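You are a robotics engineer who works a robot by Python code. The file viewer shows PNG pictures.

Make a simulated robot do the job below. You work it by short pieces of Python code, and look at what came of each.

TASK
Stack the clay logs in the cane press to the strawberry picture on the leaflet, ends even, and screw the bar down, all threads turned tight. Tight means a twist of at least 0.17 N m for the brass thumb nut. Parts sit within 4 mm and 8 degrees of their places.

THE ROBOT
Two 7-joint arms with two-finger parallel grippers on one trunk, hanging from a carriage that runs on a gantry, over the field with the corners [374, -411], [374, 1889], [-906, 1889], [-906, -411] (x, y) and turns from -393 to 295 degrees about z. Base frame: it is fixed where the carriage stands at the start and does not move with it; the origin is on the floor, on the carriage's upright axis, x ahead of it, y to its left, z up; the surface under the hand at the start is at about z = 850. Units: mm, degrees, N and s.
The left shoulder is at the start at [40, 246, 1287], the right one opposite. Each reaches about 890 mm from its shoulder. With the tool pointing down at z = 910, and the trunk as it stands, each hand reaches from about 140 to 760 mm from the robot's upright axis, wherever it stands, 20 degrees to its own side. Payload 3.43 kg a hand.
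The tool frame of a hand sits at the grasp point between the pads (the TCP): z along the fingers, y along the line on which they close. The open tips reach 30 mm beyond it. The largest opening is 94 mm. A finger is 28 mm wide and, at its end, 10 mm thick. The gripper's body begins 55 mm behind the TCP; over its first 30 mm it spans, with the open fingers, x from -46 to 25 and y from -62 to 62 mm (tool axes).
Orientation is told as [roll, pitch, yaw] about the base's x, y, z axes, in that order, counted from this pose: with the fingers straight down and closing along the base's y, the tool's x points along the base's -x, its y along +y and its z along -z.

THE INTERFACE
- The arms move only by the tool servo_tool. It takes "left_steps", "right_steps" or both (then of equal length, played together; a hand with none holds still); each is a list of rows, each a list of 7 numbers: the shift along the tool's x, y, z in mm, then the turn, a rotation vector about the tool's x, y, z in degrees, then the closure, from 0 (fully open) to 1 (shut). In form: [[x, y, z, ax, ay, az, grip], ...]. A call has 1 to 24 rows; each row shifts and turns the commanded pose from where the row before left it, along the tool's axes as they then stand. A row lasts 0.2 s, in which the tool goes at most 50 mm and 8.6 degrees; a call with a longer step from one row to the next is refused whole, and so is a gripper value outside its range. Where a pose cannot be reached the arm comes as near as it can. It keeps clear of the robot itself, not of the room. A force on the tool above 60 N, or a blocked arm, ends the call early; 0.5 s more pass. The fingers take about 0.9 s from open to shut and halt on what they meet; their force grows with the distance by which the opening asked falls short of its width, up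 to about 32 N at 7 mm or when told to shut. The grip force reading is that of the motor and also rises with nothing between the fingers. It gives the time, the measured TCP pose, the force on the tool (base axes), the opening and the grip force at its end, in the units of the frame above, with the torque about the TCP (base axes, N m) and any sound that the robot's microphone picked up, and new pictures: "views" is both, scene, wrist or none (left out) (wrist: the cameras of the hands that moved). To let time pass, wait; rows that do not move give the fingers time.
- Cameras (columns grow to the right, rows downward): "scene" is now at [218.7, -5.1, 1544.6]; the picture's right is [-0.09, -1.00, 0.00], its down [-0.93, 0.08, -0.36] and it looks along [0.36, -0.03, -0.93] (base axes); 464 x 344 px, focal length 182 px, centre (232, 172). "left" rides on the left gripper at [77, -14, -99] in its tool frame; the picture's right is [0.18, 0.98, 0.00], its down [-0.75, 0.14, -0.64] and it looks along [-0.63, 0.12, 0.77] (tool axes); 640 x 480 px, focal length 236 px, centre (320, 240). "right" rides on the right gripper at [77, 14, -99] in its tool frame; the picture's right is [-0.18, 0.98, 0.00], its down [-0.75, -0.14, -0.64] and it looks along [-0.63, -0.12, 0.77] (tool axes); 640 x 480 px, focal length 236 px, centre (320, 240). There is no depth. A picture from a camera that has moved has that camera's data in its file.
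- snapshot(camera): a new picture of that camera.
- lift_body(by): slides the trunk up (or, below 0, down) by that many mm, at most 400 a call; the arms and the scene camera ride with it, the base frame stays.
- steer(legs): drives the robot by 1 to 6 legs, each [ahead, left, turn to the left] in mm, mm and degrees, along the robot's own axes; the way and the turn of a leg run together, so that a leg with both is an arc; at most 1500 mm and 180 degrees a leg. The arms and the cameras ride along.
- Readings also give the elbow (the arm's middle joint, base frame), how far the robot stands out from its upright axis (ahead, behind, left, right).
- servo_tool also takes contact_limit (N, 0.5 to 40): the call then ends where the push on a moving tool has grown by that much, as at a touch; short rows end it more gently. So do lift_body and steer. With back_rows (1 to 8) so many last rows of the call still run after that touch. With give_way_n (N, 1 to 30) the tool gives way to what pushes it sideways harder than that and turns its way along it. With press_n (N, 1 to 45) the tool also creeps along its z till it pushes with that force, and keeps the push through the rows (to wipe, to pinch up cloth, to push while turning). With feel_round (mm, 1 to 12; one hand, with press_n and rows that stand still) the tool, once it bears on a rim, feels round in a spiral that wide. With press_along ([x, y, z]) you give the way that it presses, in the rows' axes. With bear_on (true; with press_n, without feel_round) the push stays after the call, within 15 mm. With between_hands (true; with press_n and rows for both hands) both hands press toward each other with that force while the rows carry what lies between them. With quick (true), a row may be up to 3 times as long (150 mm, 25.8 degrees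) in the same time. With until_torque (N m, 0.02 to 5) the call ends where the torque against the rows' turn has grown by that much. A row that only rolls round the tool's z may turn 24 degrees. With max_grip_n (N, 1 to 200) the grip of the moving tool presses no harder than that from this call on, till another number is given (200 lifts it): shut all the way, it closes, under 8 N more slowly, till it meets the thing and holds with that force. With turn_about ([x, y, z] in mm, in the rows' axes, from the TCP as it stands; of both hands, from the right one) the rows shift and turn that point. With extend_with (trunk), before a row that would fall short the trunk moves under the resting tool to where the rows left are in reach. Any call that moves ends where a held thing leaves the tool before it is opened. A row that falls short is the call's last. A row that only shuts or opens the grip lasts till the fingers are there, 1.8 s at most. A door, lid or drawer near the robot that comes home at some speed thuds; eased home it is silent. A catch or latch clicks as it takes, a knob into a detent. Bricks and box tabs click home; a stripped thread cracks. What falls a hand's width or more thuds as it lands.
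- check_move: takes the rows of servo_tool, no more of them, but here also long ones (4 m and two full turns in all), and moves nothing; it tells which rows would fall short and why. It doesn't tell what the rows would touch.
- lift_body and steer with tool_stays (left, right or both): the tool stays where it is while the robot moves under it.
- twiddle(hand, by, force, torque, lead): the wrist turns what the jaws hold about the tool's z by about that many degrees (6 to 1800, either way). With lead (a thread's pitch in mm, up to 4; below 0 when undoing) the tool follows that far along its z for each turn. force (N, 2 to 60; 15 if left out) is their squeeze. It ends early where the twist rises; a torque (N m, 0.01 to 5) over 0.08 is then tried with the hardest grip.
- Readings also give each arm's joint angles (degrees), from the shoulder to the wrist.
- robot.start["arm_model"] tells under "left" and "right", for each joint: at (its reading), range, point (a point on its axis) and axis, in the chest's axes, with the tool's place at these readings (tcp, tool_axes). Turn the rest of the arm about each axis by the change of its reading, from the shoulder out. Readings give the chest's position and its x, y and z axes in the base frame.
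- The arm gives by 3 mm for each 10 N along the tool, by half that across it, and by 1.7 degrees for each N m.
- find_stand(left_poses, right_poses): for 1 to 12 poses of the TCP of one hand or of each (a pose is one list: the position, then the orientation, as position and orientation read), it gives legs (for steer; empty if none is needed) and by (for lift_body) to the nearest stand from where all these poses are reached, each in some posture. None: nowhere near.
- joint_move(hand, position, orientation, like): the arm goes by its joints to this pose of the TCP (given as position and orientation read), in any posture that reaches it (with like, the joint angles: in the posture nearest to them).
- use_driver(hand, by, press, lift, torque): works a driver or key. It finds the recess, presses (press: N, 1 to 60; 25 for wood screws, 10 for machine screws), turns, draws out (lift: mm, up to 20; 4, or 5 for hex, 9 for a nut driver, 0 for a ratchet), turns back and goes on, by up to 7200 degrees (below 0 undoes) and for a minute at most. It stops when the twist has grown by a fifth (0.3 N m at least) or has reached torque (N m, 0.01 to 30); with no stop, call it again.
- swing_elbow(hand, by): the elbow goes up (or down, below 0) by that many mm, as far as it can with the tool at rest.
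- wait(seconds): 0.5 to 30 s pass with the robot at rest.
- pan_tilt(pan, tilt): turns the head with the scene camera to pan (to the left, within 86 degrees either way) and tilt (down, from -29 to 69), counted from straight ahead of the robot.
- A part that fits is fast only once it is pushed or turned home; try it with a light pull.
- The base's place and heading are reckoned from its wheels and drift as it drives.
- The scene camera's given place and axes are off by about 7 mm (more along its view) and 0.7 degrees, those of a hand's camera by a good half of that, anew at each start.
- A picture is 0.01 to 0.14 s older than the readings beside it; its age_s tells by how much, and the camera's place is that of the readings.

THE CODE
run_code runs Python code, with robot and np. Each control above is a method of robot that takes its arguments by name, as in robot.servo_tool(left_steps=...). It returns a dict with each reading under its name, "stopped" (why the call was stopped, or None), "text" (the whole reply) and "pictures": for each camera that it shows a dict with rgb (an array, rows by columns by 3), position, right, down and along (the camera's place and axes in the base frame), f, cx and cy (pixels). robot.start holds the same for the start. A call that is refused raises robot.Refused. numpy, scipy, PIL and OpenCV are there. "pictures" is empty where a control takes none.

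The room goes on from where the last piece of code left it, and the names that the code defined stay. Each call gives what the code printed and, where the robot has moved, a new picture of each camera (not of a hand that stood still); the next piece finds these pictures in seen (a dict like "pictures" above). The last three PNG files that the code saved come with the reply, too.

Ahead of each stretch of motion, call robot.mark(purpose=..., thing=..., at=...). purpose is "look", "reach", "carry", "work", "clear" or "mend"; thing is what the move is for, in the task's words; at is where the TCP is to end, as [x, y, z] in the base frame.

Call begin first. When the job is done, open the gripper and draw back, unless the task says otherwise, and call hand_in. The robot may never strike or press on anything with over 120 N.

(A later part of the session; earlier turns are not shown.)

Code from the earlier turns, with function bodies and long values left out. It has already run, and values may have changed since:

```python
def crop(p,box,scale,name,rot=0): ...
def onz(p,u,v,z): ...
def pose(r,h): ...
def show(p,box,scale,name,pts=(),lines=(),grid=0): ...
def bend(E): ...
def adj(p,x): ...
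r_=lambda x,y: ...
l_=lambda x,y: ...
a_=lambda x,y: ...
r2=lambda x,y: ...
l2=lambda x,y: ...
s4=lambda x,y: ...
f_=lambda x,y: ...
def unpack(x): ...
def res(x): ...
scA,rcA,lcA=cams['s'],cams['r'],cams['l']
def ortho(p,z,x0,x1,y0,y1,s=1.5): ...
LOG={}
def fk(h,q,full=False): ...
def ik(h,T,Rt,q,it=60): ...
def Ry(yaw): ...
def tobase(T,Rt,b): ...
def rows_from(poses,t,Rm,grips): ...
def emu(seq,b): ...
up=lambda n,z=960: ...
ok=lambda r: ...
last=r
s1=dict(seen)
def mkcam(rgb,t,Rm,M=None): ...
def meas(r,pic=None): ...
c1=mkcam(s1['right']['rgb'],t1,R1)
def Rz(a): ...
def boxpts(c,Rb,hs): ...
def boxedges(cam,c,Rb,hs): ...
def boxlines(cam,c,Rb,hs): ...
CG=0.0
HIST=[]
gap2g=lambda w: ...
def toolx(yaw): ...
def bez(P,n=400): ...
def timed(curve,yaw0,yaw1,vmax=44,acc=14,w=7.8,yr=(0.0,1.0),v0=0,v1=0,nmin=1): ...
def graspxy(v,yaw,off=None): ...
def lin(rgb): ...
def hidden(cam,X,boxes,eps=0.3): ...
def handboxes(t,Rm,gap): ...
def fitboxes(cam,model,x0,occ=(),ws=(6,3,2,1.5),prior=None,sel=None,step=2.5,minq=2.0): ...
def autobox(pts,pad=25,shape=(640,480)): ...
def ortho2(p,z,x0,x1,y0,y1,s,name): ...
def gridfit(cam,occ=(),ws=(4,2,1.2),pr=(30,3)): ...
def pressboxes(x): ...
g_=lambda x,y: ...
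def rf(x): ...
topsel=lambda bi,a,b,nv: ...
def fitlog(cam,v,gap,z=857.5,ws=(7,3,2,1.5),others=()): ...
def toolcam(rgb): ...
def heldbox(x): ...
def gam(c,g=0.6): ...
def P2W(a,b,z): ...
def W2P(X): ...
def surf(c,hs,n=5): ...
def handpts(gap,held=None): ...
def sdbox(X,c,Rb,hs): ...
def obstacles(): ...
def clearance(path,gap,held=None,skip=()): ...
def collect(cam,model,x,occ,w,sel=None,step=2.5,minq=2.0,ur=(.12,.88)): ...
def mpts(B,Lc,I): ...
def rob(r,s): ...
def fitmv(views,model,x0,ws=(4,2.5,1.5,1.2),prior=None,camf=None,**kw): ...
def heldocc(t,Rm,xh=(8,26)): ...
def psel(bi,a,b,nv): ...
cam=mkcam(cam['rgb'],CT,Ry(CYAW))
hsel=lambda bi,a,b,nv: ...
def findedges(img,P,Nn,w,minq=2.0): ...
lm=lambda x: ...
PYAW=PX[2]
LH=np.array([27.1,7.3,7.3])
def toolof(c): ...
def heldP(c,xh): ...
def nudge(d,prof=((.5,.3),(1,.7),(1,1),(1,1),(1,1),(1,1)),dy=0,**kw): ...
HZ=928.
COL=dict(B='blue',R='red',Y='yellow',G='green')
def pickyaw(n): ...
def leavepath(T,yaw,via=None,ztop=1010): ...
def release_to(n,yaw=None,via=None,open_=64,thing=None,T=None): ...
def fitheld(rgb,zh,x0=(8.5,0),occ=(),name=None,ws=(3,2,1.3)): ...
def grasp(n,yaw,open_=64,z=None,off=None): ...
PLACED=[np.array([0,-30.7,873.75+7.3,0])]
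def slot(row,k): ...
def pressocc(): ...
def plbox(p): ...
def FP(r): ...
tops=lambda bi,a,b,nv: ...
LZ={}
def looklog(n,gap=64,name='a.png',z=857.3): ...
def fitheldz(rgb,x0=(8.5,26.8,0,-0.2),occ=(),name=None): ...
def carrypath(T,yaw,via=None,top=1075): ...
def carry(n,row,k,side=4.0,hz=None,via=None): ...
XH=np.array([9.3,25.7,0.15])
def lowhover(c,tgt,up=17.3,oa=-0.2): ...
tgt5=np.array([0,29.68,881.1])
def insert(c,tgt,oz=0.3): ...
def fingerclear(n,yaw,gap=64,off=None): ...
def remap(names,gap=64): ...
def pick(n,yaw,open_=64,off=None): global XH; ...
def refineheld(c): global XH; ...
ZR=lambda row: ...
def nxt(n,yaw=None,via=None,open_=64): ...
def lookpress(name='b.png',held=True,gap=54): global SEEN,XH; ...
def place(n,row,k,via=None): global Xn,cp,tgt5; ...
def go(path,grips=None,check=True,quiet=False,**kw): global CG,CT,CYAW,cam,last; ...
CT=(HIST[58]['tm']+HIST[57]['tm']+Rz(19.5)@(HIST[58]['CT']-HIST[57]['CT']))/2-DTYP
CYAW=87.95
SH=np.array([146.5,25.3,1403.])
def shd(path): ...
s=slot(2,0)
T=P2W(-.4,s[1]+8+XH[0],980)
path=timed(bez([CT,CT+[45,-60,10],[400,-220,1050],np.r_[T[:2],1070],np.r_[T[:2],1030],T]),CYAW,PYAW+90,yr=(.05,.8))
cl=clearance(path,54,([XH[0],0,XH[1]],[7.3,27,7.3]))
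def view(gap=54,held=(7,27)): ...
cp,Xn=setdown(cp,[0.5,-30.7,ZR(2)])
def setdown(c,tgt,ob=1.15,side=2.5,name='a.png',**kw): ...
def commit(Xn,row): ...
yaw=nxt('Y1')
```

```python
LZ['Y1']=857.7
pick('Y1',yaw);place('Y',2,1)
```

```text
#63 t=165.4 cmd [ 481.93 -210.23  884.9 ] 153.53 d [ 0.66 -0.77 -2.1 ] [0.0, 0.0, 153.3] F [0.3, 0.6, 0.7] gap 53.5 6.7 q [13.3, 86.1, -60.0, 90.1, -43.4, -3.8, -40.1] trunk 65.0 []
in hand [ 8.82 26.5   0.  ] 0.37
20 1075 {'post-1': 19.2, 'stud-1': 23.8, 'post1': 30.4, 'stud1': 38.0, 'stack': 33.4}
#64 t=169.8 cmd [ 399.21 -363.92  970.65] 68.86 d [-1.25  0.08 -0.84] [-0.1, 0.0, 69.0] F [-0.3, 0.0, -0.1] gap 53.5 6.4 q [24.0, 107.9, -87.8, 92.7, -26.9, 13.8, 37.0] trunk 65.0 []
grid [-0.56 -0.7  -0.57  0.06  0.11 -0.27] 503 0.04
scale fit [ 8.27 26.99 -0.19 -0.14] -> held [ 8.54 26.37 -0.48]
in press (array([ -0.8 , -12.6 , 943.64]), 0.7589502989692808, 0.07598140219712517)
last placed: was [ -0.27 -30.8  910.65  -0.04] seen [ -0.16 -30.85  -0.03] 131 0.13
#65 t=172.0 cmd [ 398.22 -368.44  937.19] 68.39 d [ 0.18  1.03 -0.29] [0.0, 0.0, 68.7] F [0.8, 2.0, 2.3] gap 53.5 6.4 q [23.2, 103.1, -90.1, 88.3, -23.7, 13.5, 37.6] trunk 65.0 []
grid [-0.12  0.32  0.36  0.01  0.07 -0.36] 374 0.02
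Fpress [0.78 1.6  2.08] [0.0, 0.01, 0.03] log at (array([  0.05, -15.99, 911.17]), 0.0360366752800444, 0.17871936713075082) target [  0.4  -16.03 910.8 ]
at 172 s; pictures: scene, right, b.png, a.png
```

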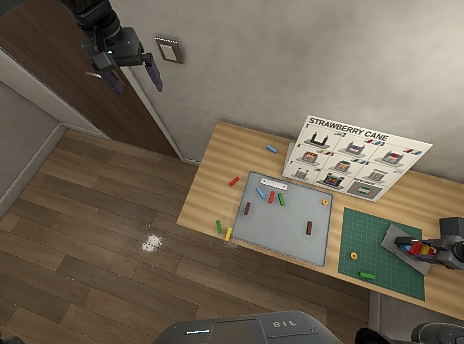

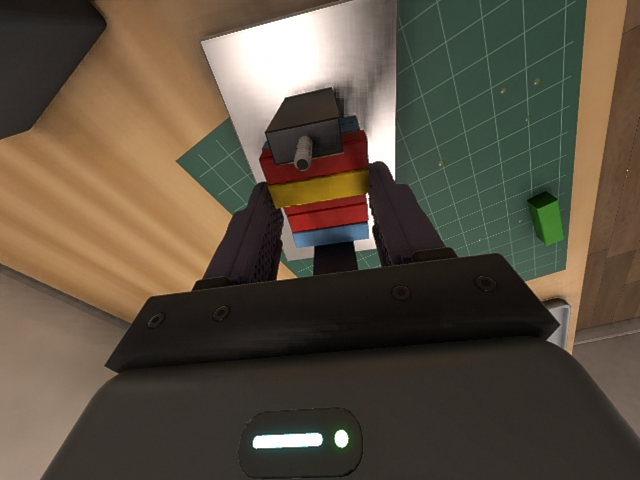

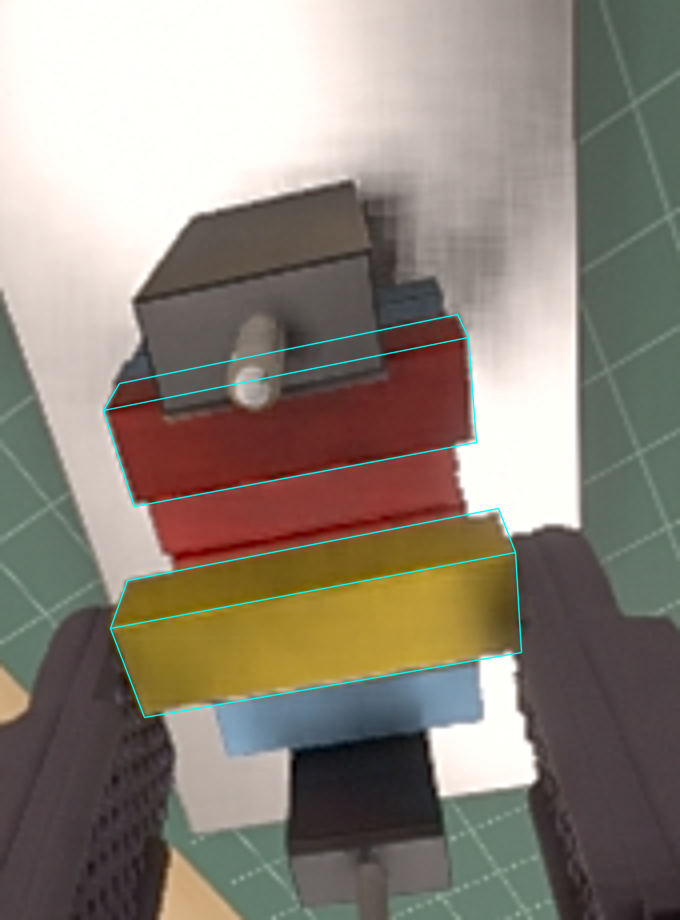

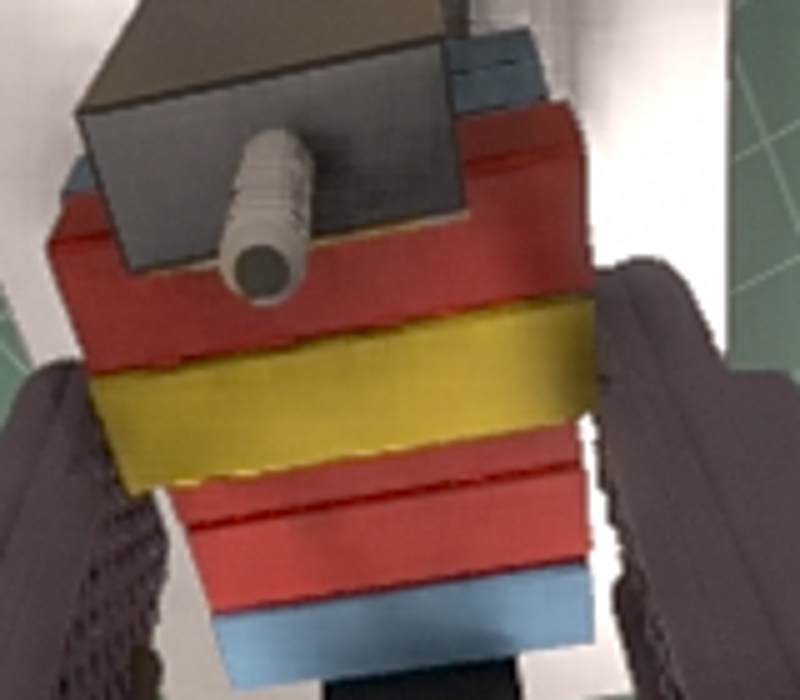

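```python
ZR=lambda row:881.2+14.9*row;H_=14.9
commit(Xn,2)
LOG['R6']=np.array([443.5,210.2,-0.4])
yaw=nxt('R6');remap(['B7','G2']);print(fingerclear('R6',yaw))
```

```text
18 {'post-1': 22.4, 'stud-1': 34.9, 'post1': 22.7, 'stud1': 18.4}
#67 t=177.0 cmd [443.56 219.2  932.5 ] 89.6 d [-0.38  1.79 -0.46] [0.1, 0.3, 89.6] F [-0.2, -0.4, -0.4] gap 63.7 0.0 q [68.1, 38.3, -99.8, 104.4, -71.2, -22.1, 86.4] trunk 65.0 []
R6 map [443.5 210.2  -0.4 862. ] seen [443.53 209.08   0.09 862.12] 197 0.29
finger room {'bar': 5.8}
B7 [445.85 259.75  50.01] [446.86 259.31  49.94] 95 0.18
G2 [447.11 167.12  29.11] [446.53 165.98  29.03] 146 0.2
{'bar': 5.8}
at 177 s; pictures: scene, right, a.png
```

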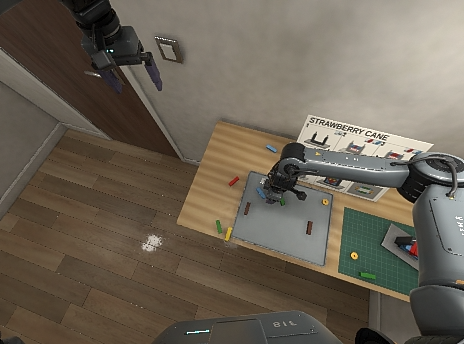

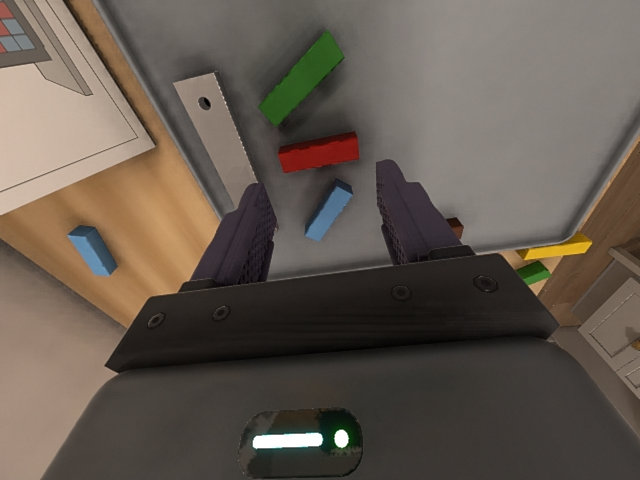

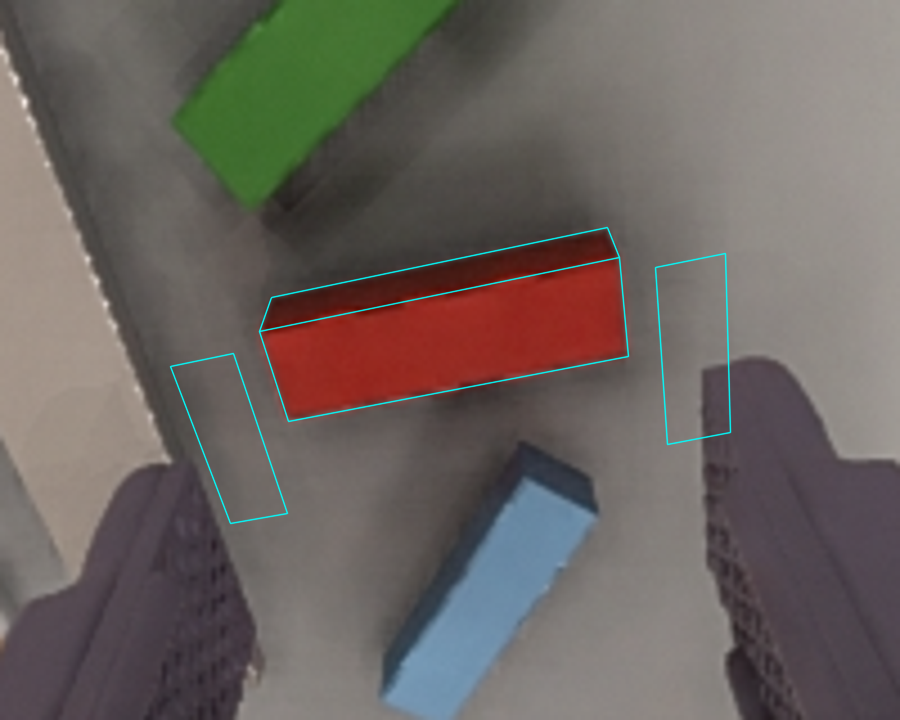

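```python
def carry(n,row,k,side=4.0,hz=None,via=None,P=None):
    s=slot(row,k);hz=max(965,s[2]+60) if hz is None else hz
    if k==4: side=-2.0;hz=max(hz,975)
    T=P2W(-.2,s[1]+side+XH[0],hz);yaw=PYAW+90
    for top in(1075,1085,1095,1110):
        path=carrypath(T,yaw,via,top) if P is None else timed(bez(P+[np.r_[T[:2],top]+[15,40,0],np.r_[T[:2],top-45],T]),CYAW,yaw,yr=(.1,.8))
        cl=clearance(path,54,([XH[0],0,XH[1]],[7.3,27,7.3]))
        if min(list(cl.values())+[99])>6: break
    print(len(path),top,cl,'shoulder',shd(path))
    assert min(list(cl.values())+[99])>3.5 and shd(path)>298,cl
    robot.mark(purpose='carry',thing=COL[n[0]]+' clay log',at=P2W(0,s[1]+XH[0],s[2]+XH[1]).tolist())
    return go(path)
def place(n,row,k,via=None,P=None):
    global cp,Xn,tgt5
    r=carry(n,row,k,via=via,side=4 if k else 8,hz=None if k else 985,P=P);cp=lookpress()
    assert 52.5<last['right_finger_gap']<55
    if k==0: cp,Xn=setdown(cp,[0.4,-30.7,ZR(row)]);return
    p=PLACED[-1]
    assert SEEN is not None and abs(SEEN[1]-p[1])<.7 and abs(SEEN[0]-p[0])<1.5 and abs(SEEN[2])<1.5,'neighbour moved?'
    assert XH[0]>7.4,'seat'
    if k<4: cp,Xn=setdown(cp,[0.4,(p[1]+SEEN[1])/2+14.8,ZR(row)])
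    else:
        tgt5=np.array([0.6,((p[1]+SEEN[1])/2+7.4+38.05)/2,ZR(row)]);cp,Xn=lowhover(cp,tgt5)
pick('R6',yaw);place('R',2,2)
```

```text
#68 t=179.6 cmd [443.52 218.08 889.32] 90.09 d [ 0.6   0.75 -1.79] [0.3, 0.2, 90.1] F [0.4, 0.4, 0.4] gap 53.5 6.6 q [63.9, 36.7, -101.3, 98.1, -65.7, -24.0, 80.3] trunk 65.0 []
in hand [ 8.39 26.5   0.  ] 0.44
19 1075 {'post-1': 34.0, 'stud-1': 38.6, 'post1': 18.7, 'stud1': 23.0, 'stack': 33.6} shoulder 341
#69 t=183.8 cmd [ 404.59 -350.56  970.85] 68.86 d [ 0.76 -0.46 -0.8 ] [0.0, 0.3, 68.8] F [-0.5, 0.4, -0.9] gap 53.5 6.7 q [70.0, 109.9, -112.6, 92.0, -48.4, 5.1, 26.0] trunk 65.0 []
grid [ 0.55 -0.34 -0.23  0.31  0.02 -0.13] 536 0.04
scale fit [ 8.11 26.94 -0.09 -0.03] -> held [ 8.36 26.34 -0.33]
in press (array([  0.33,   2.17, 943.94]), 0.4447871047682169, 0.004819568426930015)
last placed: was [  0.05 -15.91 910.85   0.02] seen [  0.24 -16.46  -0.04] 131 0.16
#70 t=186.0 cmd [ 403.02 -355.    937.33] 68.61 d [-0.62  1.87  0.1 ] [-0.1, 0.2, 68.9] F [0.6, 2.3, 0.6] gap 53.5 6.3 q [69.3, 105.8, -118.9, 88.5, -41.2, 6.5, 27.4] trunk 65.0 []
grid [ 0.23  1.18  0.24  0.18  0.11 -0.41] 398 0.02
Fpress [-0.19  2.69  0.73] [0.05, -0.02, 0.01] log at (array([ -0.4 ,  -0.95, 911.03]), 0.2697295406239793, 0.1471279495457285) target [  0.4   -1.38 911.  ]
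at 186 s; pictures: scene, right, b.png, a.png
```

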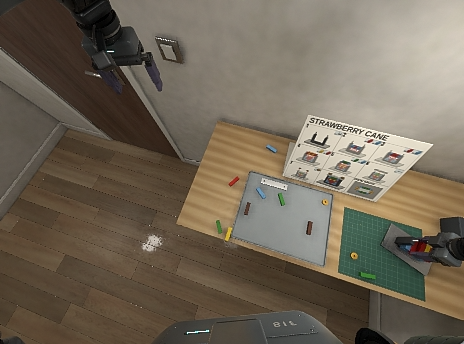

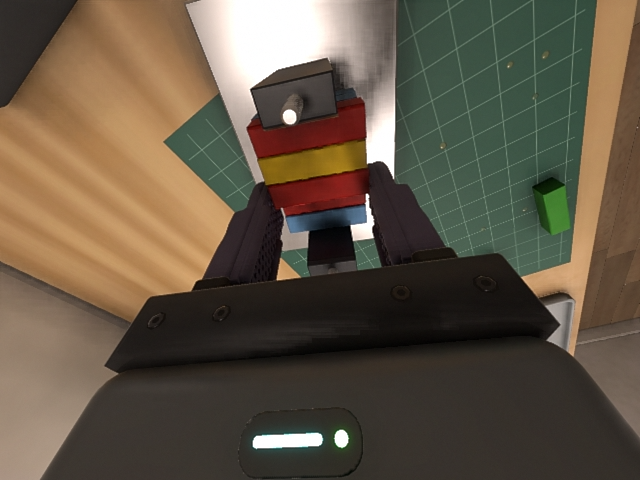

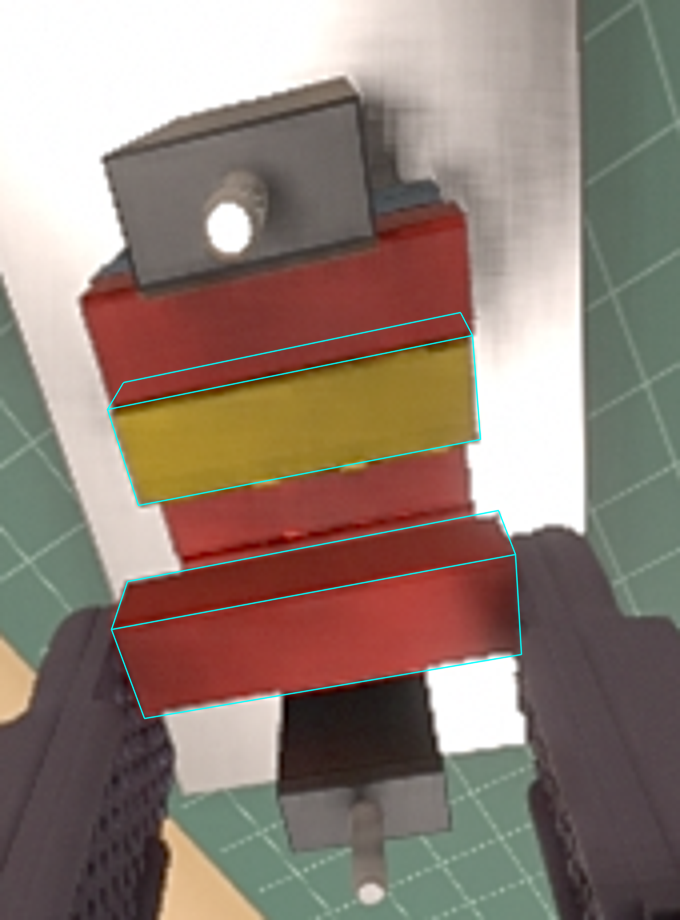

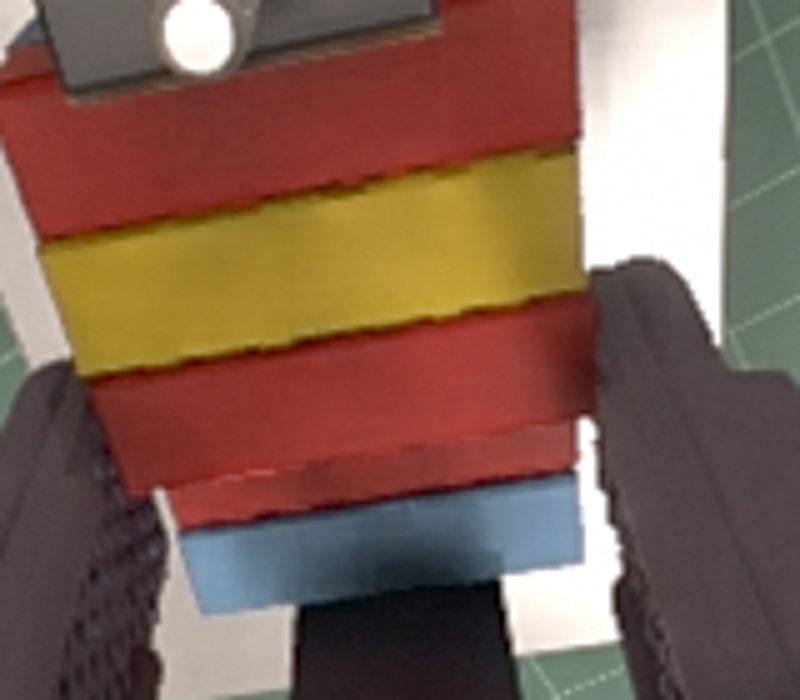

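```python
commit(Xn,2)
def release_to(n,yaw=None,via=None,open_=64,thing=None,T=None,path=None):
    yaw=pickyaw(n) if yaw is None else yaw
    if T is None: T=graspxy(LOG[n],yaw)+[0,0,HZ]
    if path is None: path=leavepath(T,yaw,via)
    cl=clearance(path,open_,skip=('stack',));print(len(path),cl,'shoulder',shd(path))
    assert min(list(cl.values())+[99])>3.5 and shd(path)>298 and len(path)<=24,cl
    c=robot.check_move(right_steps=rows_from([(p,Ry(y)) for p,y in path],CT,Ry(CYAW),CG));assert ok(c),c['text']
    robot.mark(purpose='clear',thing='clay log in the cane press',at=(CT+[0,0,90]).tolist())
    go([(CT,CYAW)],gap2g(open_),check=False,quiet=True)
    robot.mark(purpose='reach',thing=thing or COL[n[0]]+' clay log',at=[float(T[0]),float(T[1]),884.])
    return go(path,check=False)
def farpath(T,yaw,via):
    P=[CT,CT+[0,0,90],CT+[15,60,125],np.array(via,float),T+[60,-70,60],T+[0,0,45],T]
    return timed(bez(P),CYAW,yaw,yr=(.25,.95),vmax=47)
yaw=pickyaw('Y2');T=graspxy(LOG['Y2'],yaw)+[0,0,927.8]
path=farpath(T,yaw,[520,90,990]);print([p.round(0).tolist() for p,y in path])
r=release_to('Y2',yaw,T=T,path=path);yaw=looklog('Y2');remap(['G3']);print(fingerclear('Y2',yaw))
```

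```text
[[403.0, -355.0, 944.0], [404.0, -352.0, 964.0], [408.0, -332.0, 991.0], [415.0, -291.0, 1009.0], [419.0, -246.0, 1016.0], [422.0, -200.0, 1018.0], [421.0, -153.0, 1018.0], [419.0, -107.0, 1016.0], [415.0, -61.0, 1014.0], [408.0, -15.0, 1010.0], [398.0, 30.0, 1006.0], [387.0, 75.0, 1002.0], [373.0, 119.0, 997.0], [356.0, 162.0, 992.0], [337.0, 204.0, 986.0], [315.0, 244.0, 980.0], [291.0, 283.0, 973.0], [265.0, 319.0, 963.0], [245.0, 343.0, 950.0], [236.0, 352.0, 935.0], [235.0, 353.0, 928.0]]
21 {'post-1': 33.4, 'post1': 19.5, 'stud1': 25.4} shoulder 324
#72 t=191.4 cmd [235.36 353.18 927.8 ] 91.03 d [ 0.03 -0.18 -1.3 ] [0.1, -0.1, 91.0] F [-0.2, -0.3, 0.2] gap 63.6 0.1 q [75.1, -1.0, -118.3, 106.9, -67.1, -22.2, 128.2] trunk 65.0 []
Y2 map [235.52 344.19   1.03 857.3 ] seen [237.01 345.9   -0.89 857.62] 197 0.14
G3 [251.36 391.79  32.79] [253.06 394.36  32.74] 98 0.2
{}
at 191 s; pictures: scene, right, a.png
```

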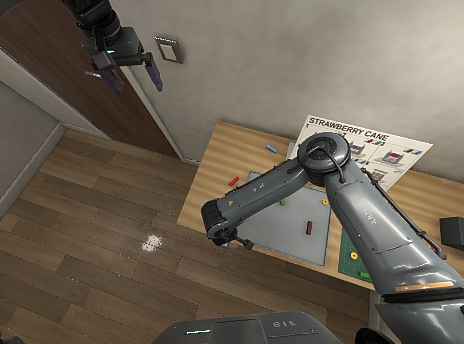

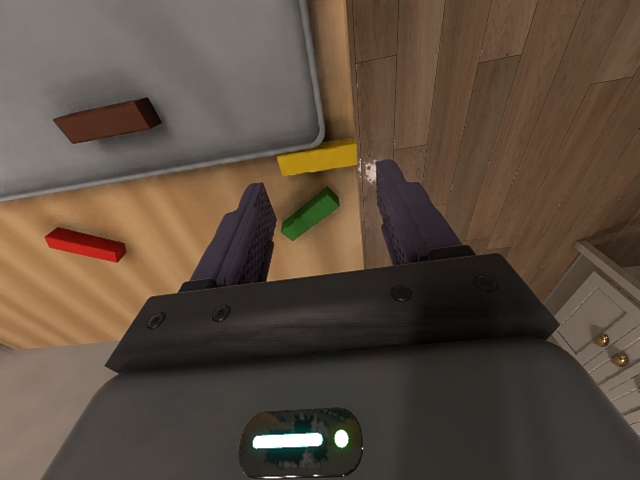

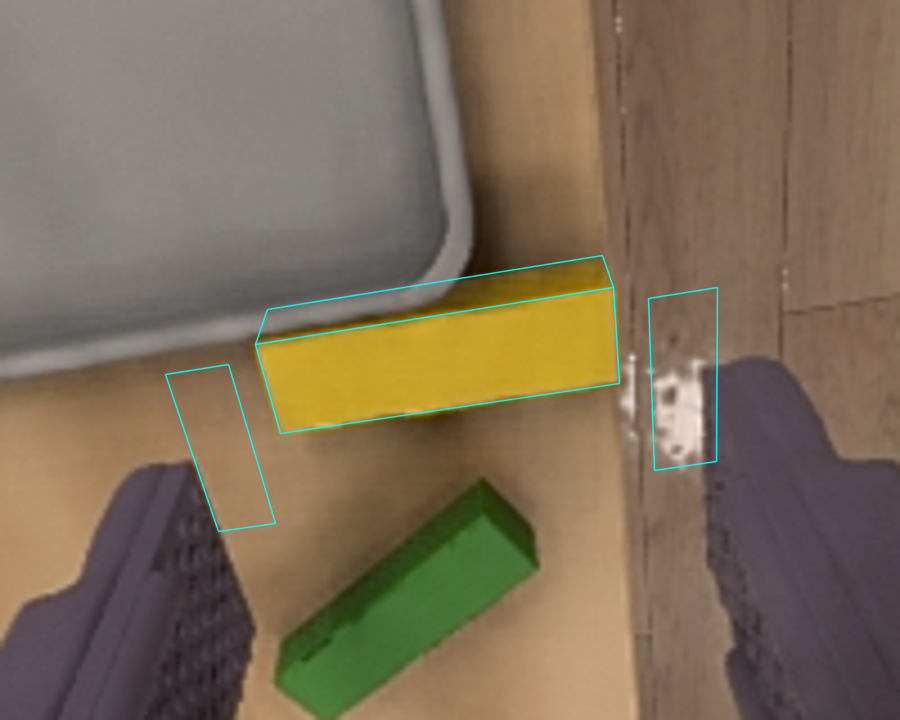

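```python
remap(['R7'])
pick('Y2',yaw,off=9.6)
place('Y',2,3,P=[CT,CT+[0,0,70],CT+[40,-40,105],np.array([520,100,970.]),np.array([430,-150,1020.])])
```

```text
R7 [462.91 390.46 -30.29] [465.72 392.12 -30.97] 111 0.22
#73 t=193.9 cmd [237.16 355.5  884.82] 89.11 d [-0.18  0.41 -2.03] [0.1, 0.0, 89.3] F [-0.5, -0.4, 0.8] gap 53.5 7.1 q [70.3, -1.6, -121.3, 99.9, -62.8, -24.4, 123.9] trunk 65.0 []
in hand [ 9.65 26.5   0.  ] 0.23
22 1075 {'post1': 13.4, 'stud1': 14.6, 'stack': 33.6} shoulder 335
#74 t=198.6 cmd [ 410.39 -335.55  970.85] 68.86 d [-0.58  0.92  0.05] [-0.1, 0.1, 69.1] F [-0.3, 0.5, 0.2] gap 53.6 6.4 q [87.3, 112.5, -120.2, 92.9, -57.3, -0.8, 23.1] trunk 65.0 []
grid [ 0.09  0.19  0.21  0.23  0.17 -0.3 ] 577 0.04
scale fit [ 9.19 26.73 -0.02 -0.12] -> held [ 9.41 26.24 -0.16]
in press (array([ -0.5 ,  17.76, 944.57]), 0.5078037542539172, 0.02068897826698132)
last placed: was [ -0.4   -0.95 910.85   0.13] seen [-0.09 -0.8  -0.15] 131 0.12
#75 t=200.9 cmd [ 409.04 -340.36  937.02] 68.45 d [ 0.81  1.34 -0.26] [-0.2, 0.1, 68.5] F [-0.1, 2.7, 3.0] gap 53.6 6.7 q [87.4, 108.7, -127.9, 89.0, -49.6, 1.3, 24.2] trunk 65.0 []
grid [ 0.58  0.79  0.36  0.09  0.02 -0.31] 427 0.03
Fpress [-0.55  2.66  2.51] [0.07, 0.04, 0.03] log at (array([  0.55,  13.75, 911.05]), -0.09451699507188031, 0.1670545876272056) target [  0.4   13.93 911.  ]
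at 201 s; pictures: scene, right, b.png, a.png
```

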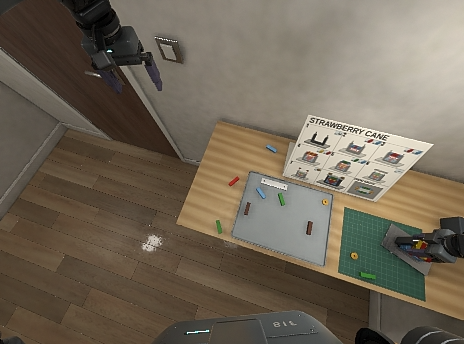

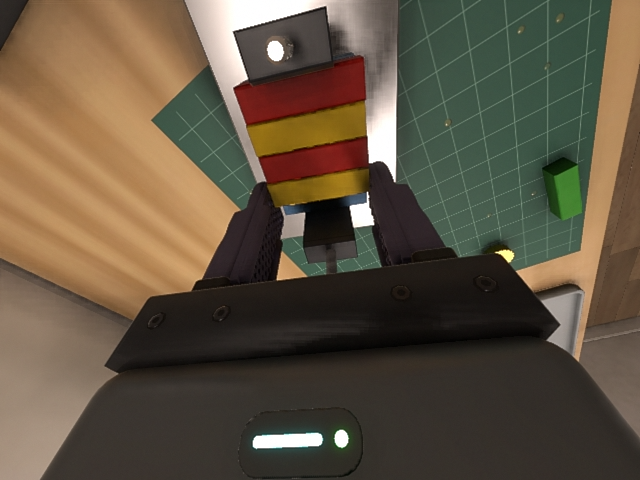

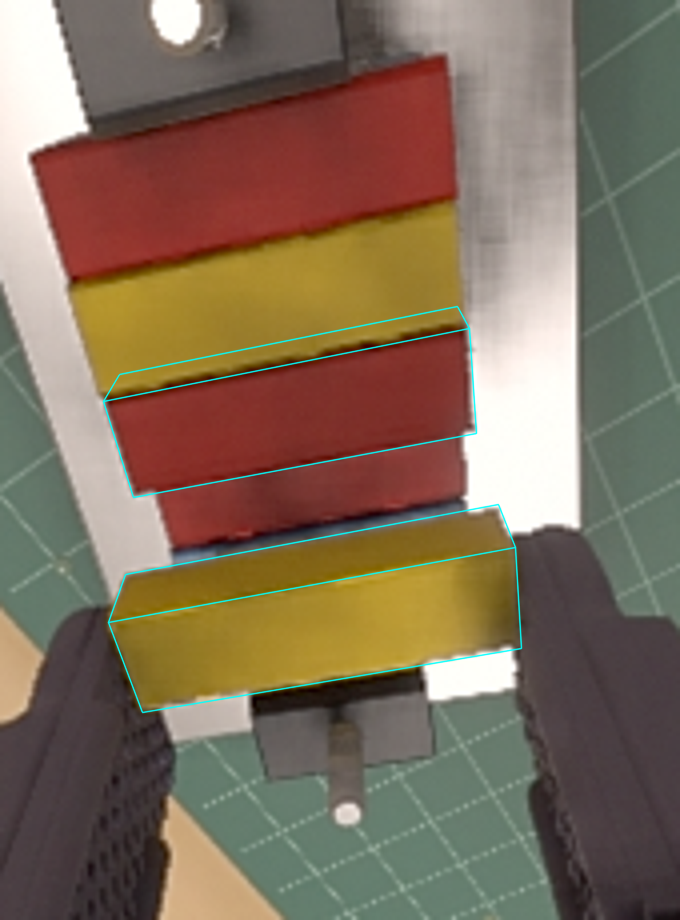

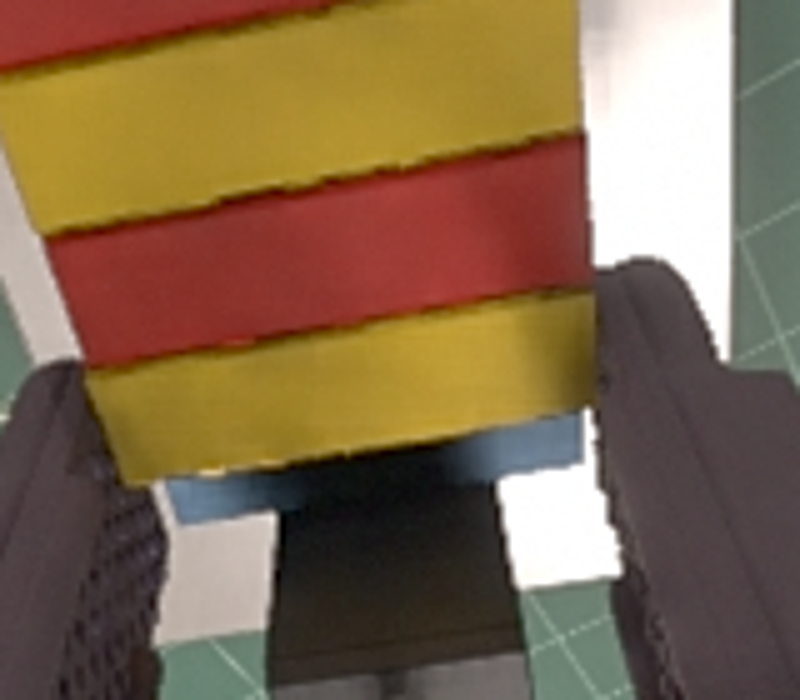

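```python
commit(Xn,2)
yaw=pickyaw('R7');T=graspxy(LOG['R7'],yaw)+[0,0,927.8]
path=timed(bez([CT,CT+[0,0,90],CT+[10,60,120],[440,100,990],T+[-10,-80,60],T+[0,0,45],T]),CYAW,yaw,yr=(.25,.95),vmax=47)
r=release_to('R7',yaw,T=T,path=path);yaw=looklog('R7')
```

```text
21 {'post1': 16.6, 'stud1': 22.1} shoulder 355
#77 t=206.4 cmd [470.35 399.83 927.8 ] 59.03 d [-0.28  0.29 -1.24] [-0.2, 0.1, 59.1] F [0.0, 0.5, -0.3] gap 63.5 0.1 q [77.3, 5.7, -111.1, 71.7, -65.1, -5.3, 120.3] trunk 65.0 []
R7 map [465.72 392.12 -30.97 857.3 ] seen [465.23 392.77 -31.36 856.07] 197 0.17
at 206 s; pictures: scene, right, a.png
```

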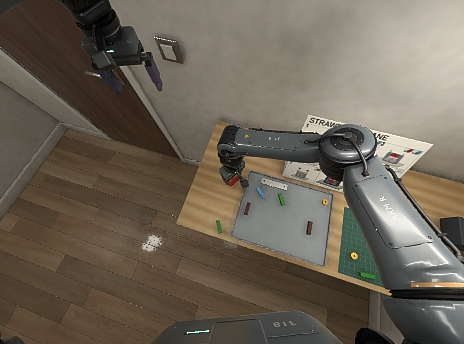

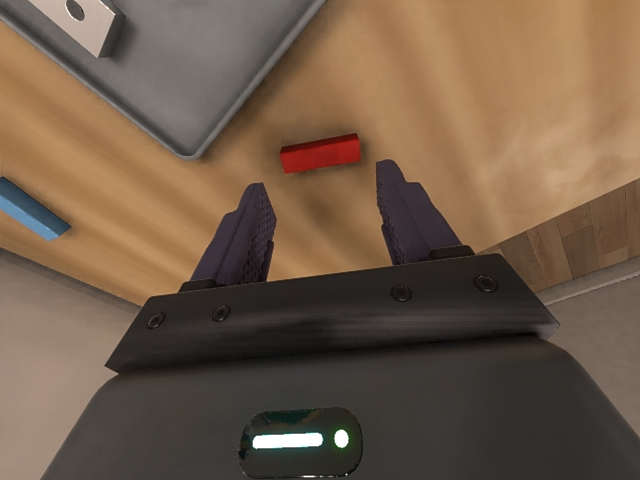

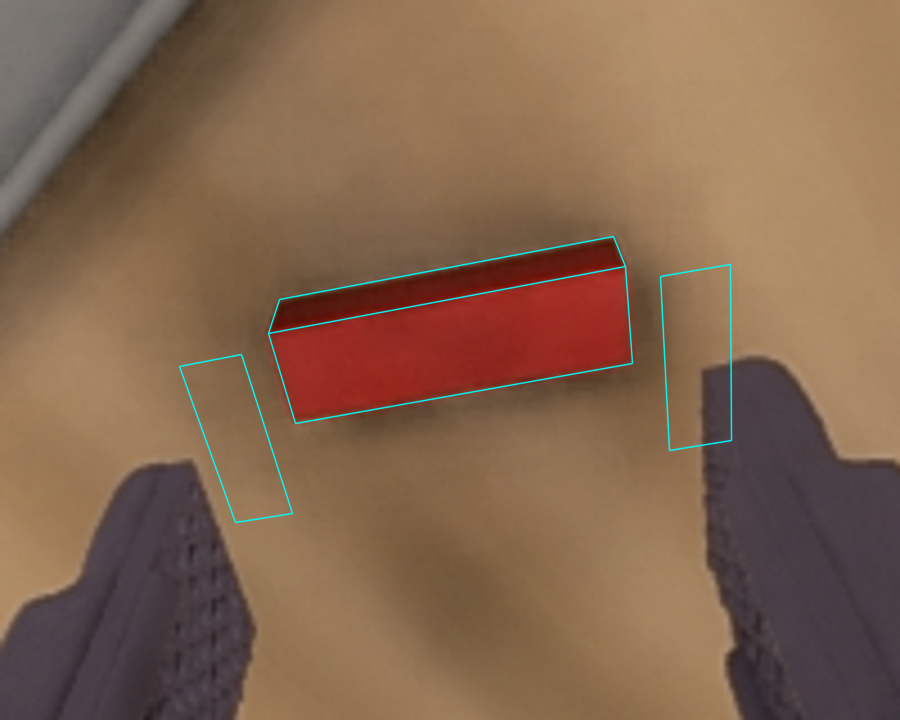

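```python
for y8 in(-21.3,158.7):
    T8=graspxy(LOG['B8'],y8)
    ps=[(np.array([560,300,960.]),Ry((CYAW+y8)/2)),(T8+[0,0,940],Ry(y8)),(T8+[0,0,884.5],Ry(y8))]
    print(y8,robot.check_move(right_steps=rows_from(ps,CT,Ry(CYAW),CG))['text'])
LZ['R7']=857.2
pick('R7',yaw)
place('R',2,4,P=[CT,CT+[0,0,70],CT+[-5,-50,105],np.array([440,100,985.]),np.array([425,-150,1020.])])
```

```text
-21.3 every row is in reach
158.7 every row is in reach
#78 t=208.7 cmd [469.91 400.45 884.4 ] 58.64 d [-0.04 -0.24 -1.75] [0.0, 0.0, 58.6] F [-0.7, -0.6, 0.1] gap 53.5 6.6 q [72.6, 3.5, -112.9, 64.7, -61.2, -6.0, 116.7] trunk 65.0 []
in hand [ 8.81 26.5   0.  ] 0.25
22 1075 {'post1': 8.0, 'stud1': 7.2, 'stack': 37.8} shoulder 356
#79 t=213.5 cmd [ 413.27 -328.1   975.  ] 68.86 d [ 0.75  0.71 -1.68] [0.1, 0.1, 68.9] F [0.0, -0.4, -0.1] gap 53.5 6.5 q [86.1, 112.2, -118.9, 94.0, -57.7, -0.8, 24.5] trunk 65.0 []
grid [ 0.06 -0.72 -0.56  0.17  0.18 -0.1 ] 611 0.04
scale fit [ 8.3  27.32 -0.03 -0.05] -> held [ 8.62 26.53 -0.35]
in press (array([ -0.32,  25.81, 947.72]), 0.5395618130415337, -0.10545683389027824)
last placed: was [  0.55  13.77 910.85  -0.05] seen [ 0.8  14.14 -0.07] 127 0.2
#80 t=214.5 cmd [ 415.31 -324.82  955.58] 68.32 d [-0.4  -0.51 -0.41] [0.0, 0.2, 68.4] F [-0.5, -0.2, -0.5] gap 53.5 6.1 q [86.3, 109.8, -122.9, 92.6, -53.7, -0.5, 26.1] trunk 65.0 []
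grid [-0.05 -0.87 -0.1   0.22  0.13 -0.14] 565 0.04
Fpress [-0.39 -0.37 -0.5 ] log at (array([  0.38,  29.31, 928.7 ]), 0.0009757419680641419, -0.05161266122427485) target [  0.6  29.7 911. ]
at 215 s; pictures: scene, right, b.png, a.png
```

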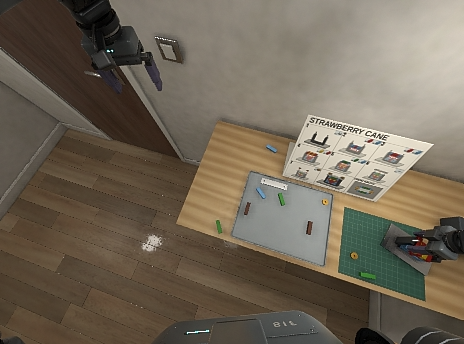

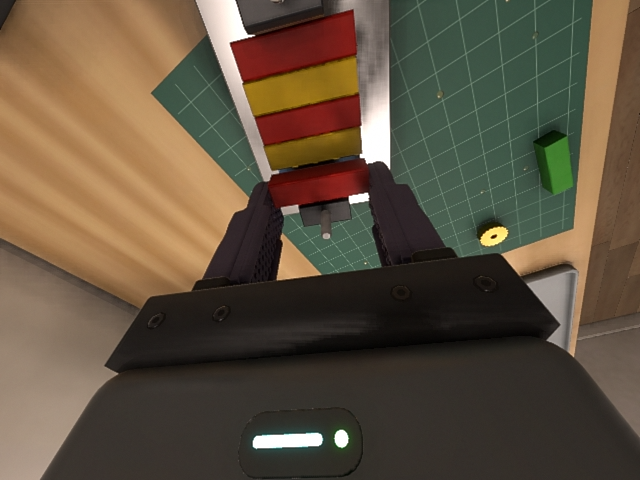

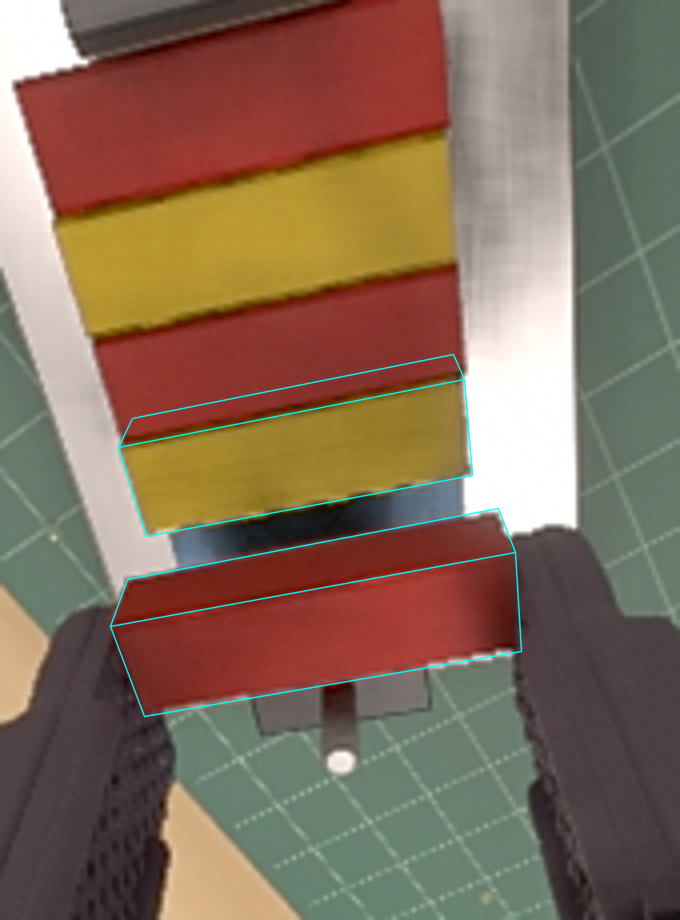

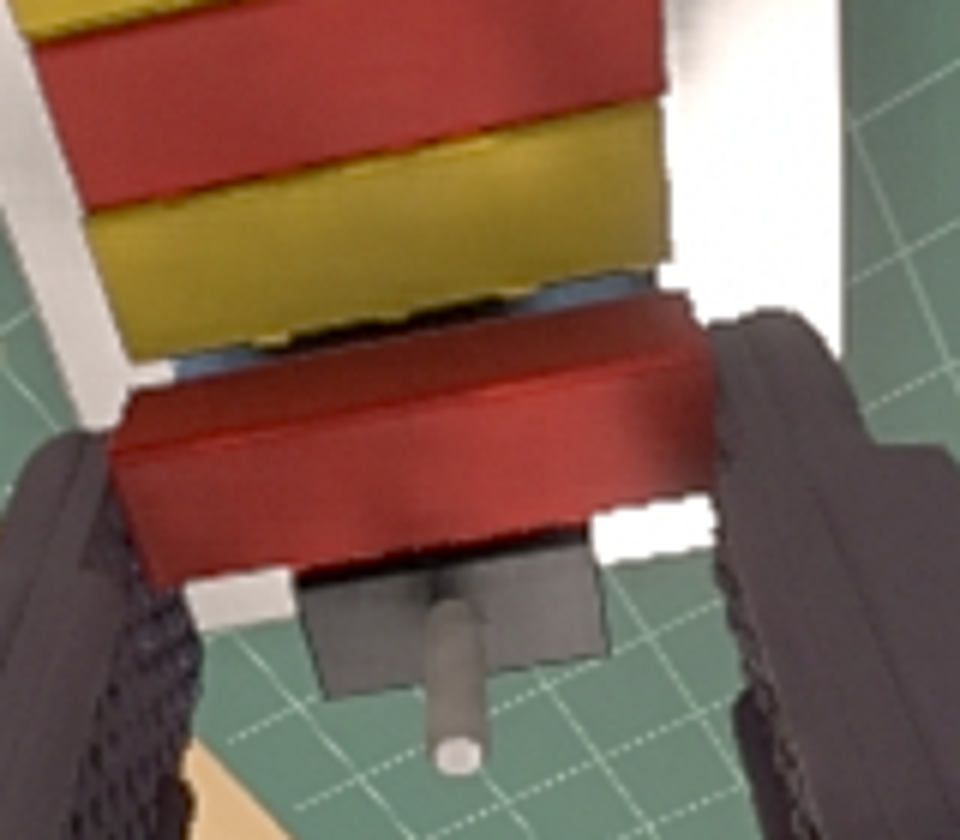

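```python
cp,Xn=insert(cp,[0.3,29.6,ZR(2)],oz=0.7)
```

```text
#81 t=216.9 cmd [ 415.34 -324.52  937.18] 68.32 d [-0.88 -0.66  0.64] [0.0, 0.2, 68.4] F [-0.1, -0.7, 2.4] gap 53.5 7.1 q [86.1, 107.5, -126.9, 90.9, -49.5, 0.3, 27.1] trunk 65.0 []
grid [ 0.07 -0.68  0.43  0.25  0.11 -0.18] 498 0.04
Fpress [-0.19  0.21  2.22] log at (array([  0.4 ,  29.74, 910.8 ]), 0.012996104390621035, -0.021910225194963766) target [0.3, 29.6, 911.0]
at 217 s; pictures: scene, right, a.png
```

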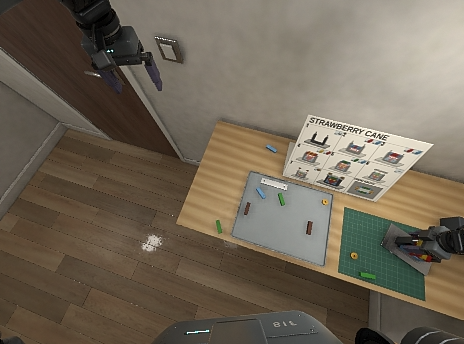

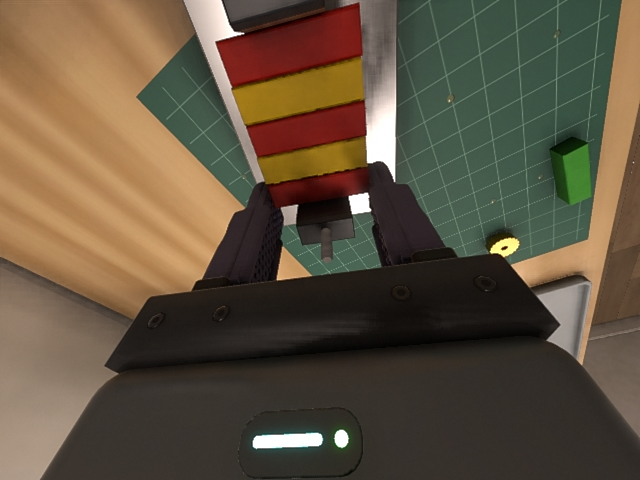

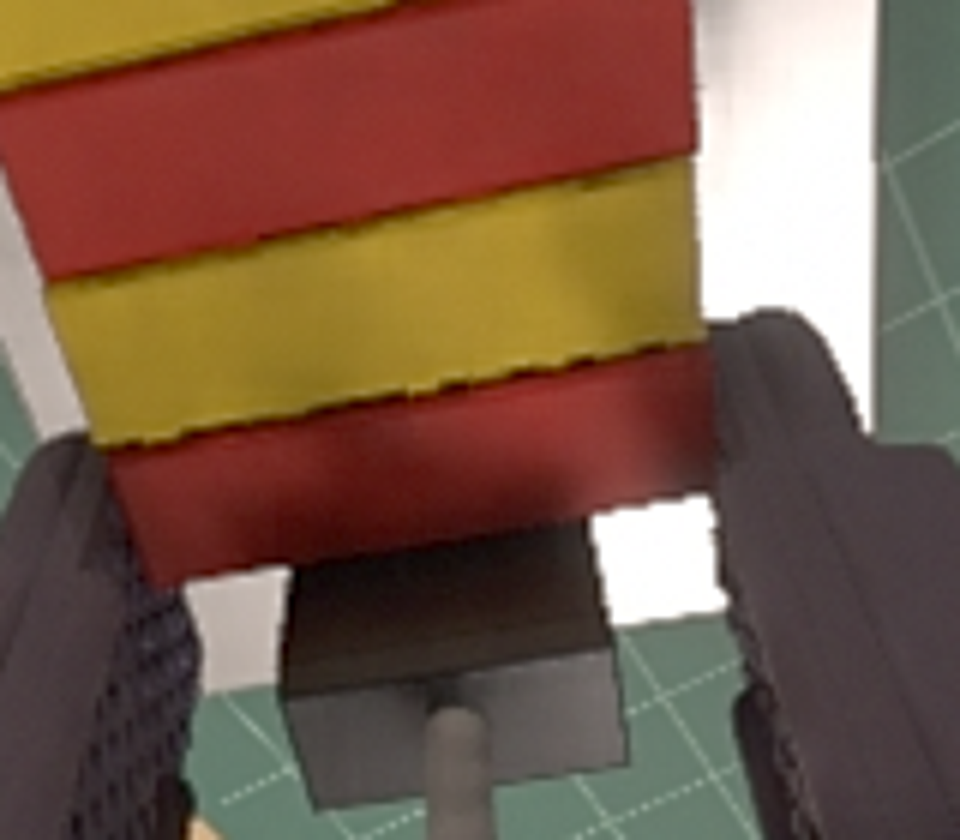

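```python
commit(Xn,2);STACKZ=918.4
h=HIST[67];c67=mkcam(h['pic']['rgb'],h['CT'],Ry(h['yaw']))
h=HIST[77];c77=mkcam(h['pic']['rgb'],h['CT'],Ry(h['yaw']))
x,D=fitmv([(c67,[]),(c77,[]),(c1,[])],lambda x:[(np.r_[x[:2],857.3],Rz(x[2]),LH)],LOG['B8'],sel=tops,ws=(7,4,2));print(x,[d['med'] for d in D]);LOG['B8']=x
crop(s1['scene'],(250,100,340,200),11,'a.png')
crop(s1['left'],(0,0,260,200),4.5,'b.png',180)
lA=adj(s1['left'],np.zeros(6))
print('back panel foot (left cam)',onz(lA,53,67,850),onz(lA,48,0,850),'wall',onz(lA,240,170,850),onz(lA,60,75,850))
print('right side foot',onz(rcA,930/2.5,633/2.5,850))
q0=HIST[77]['r']['right_joint angles'];b=[17,238,1403,22.15]
for y8,off in((-21.3,-6),(158.7,8)):
    for z in(935,884.5):
        T8=graspxy(LOG['B8'],y8,off)+[0,0,z];q,e,mg=ik('right',*tobase(T8,Ry(y8),b),q0);print(y8,z,q.round(0),round(e,1),round(mg))
```

```text
[680.49 264.85  74.3 ] [0.81, 0.61, 0.38]
back panel foot (left cam) [751.08 191.07 850.  ] [640.57 190.66 850.  ] wall [755.23 578.25 850.  ] [759.52 202.   850.  ]
right side foot [ 747.67 -237.    850.  ]
-21.3 935 [ 65.  12. -62.  26. -75. -29. 138.] 0.0 9
-21.3 884.5 [  69.    1. -121.   16.  -60.   22.  160.] 0.0 12
158.7 935 [  75.   13. -106.   37.  -67.    6.  -19.] 0.0 17
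158.7 884.5 [  71.    4. -121.   22.  -58.   20.  -17.] 0.0 20
at 217 s; pictures: a.png, b.png
```

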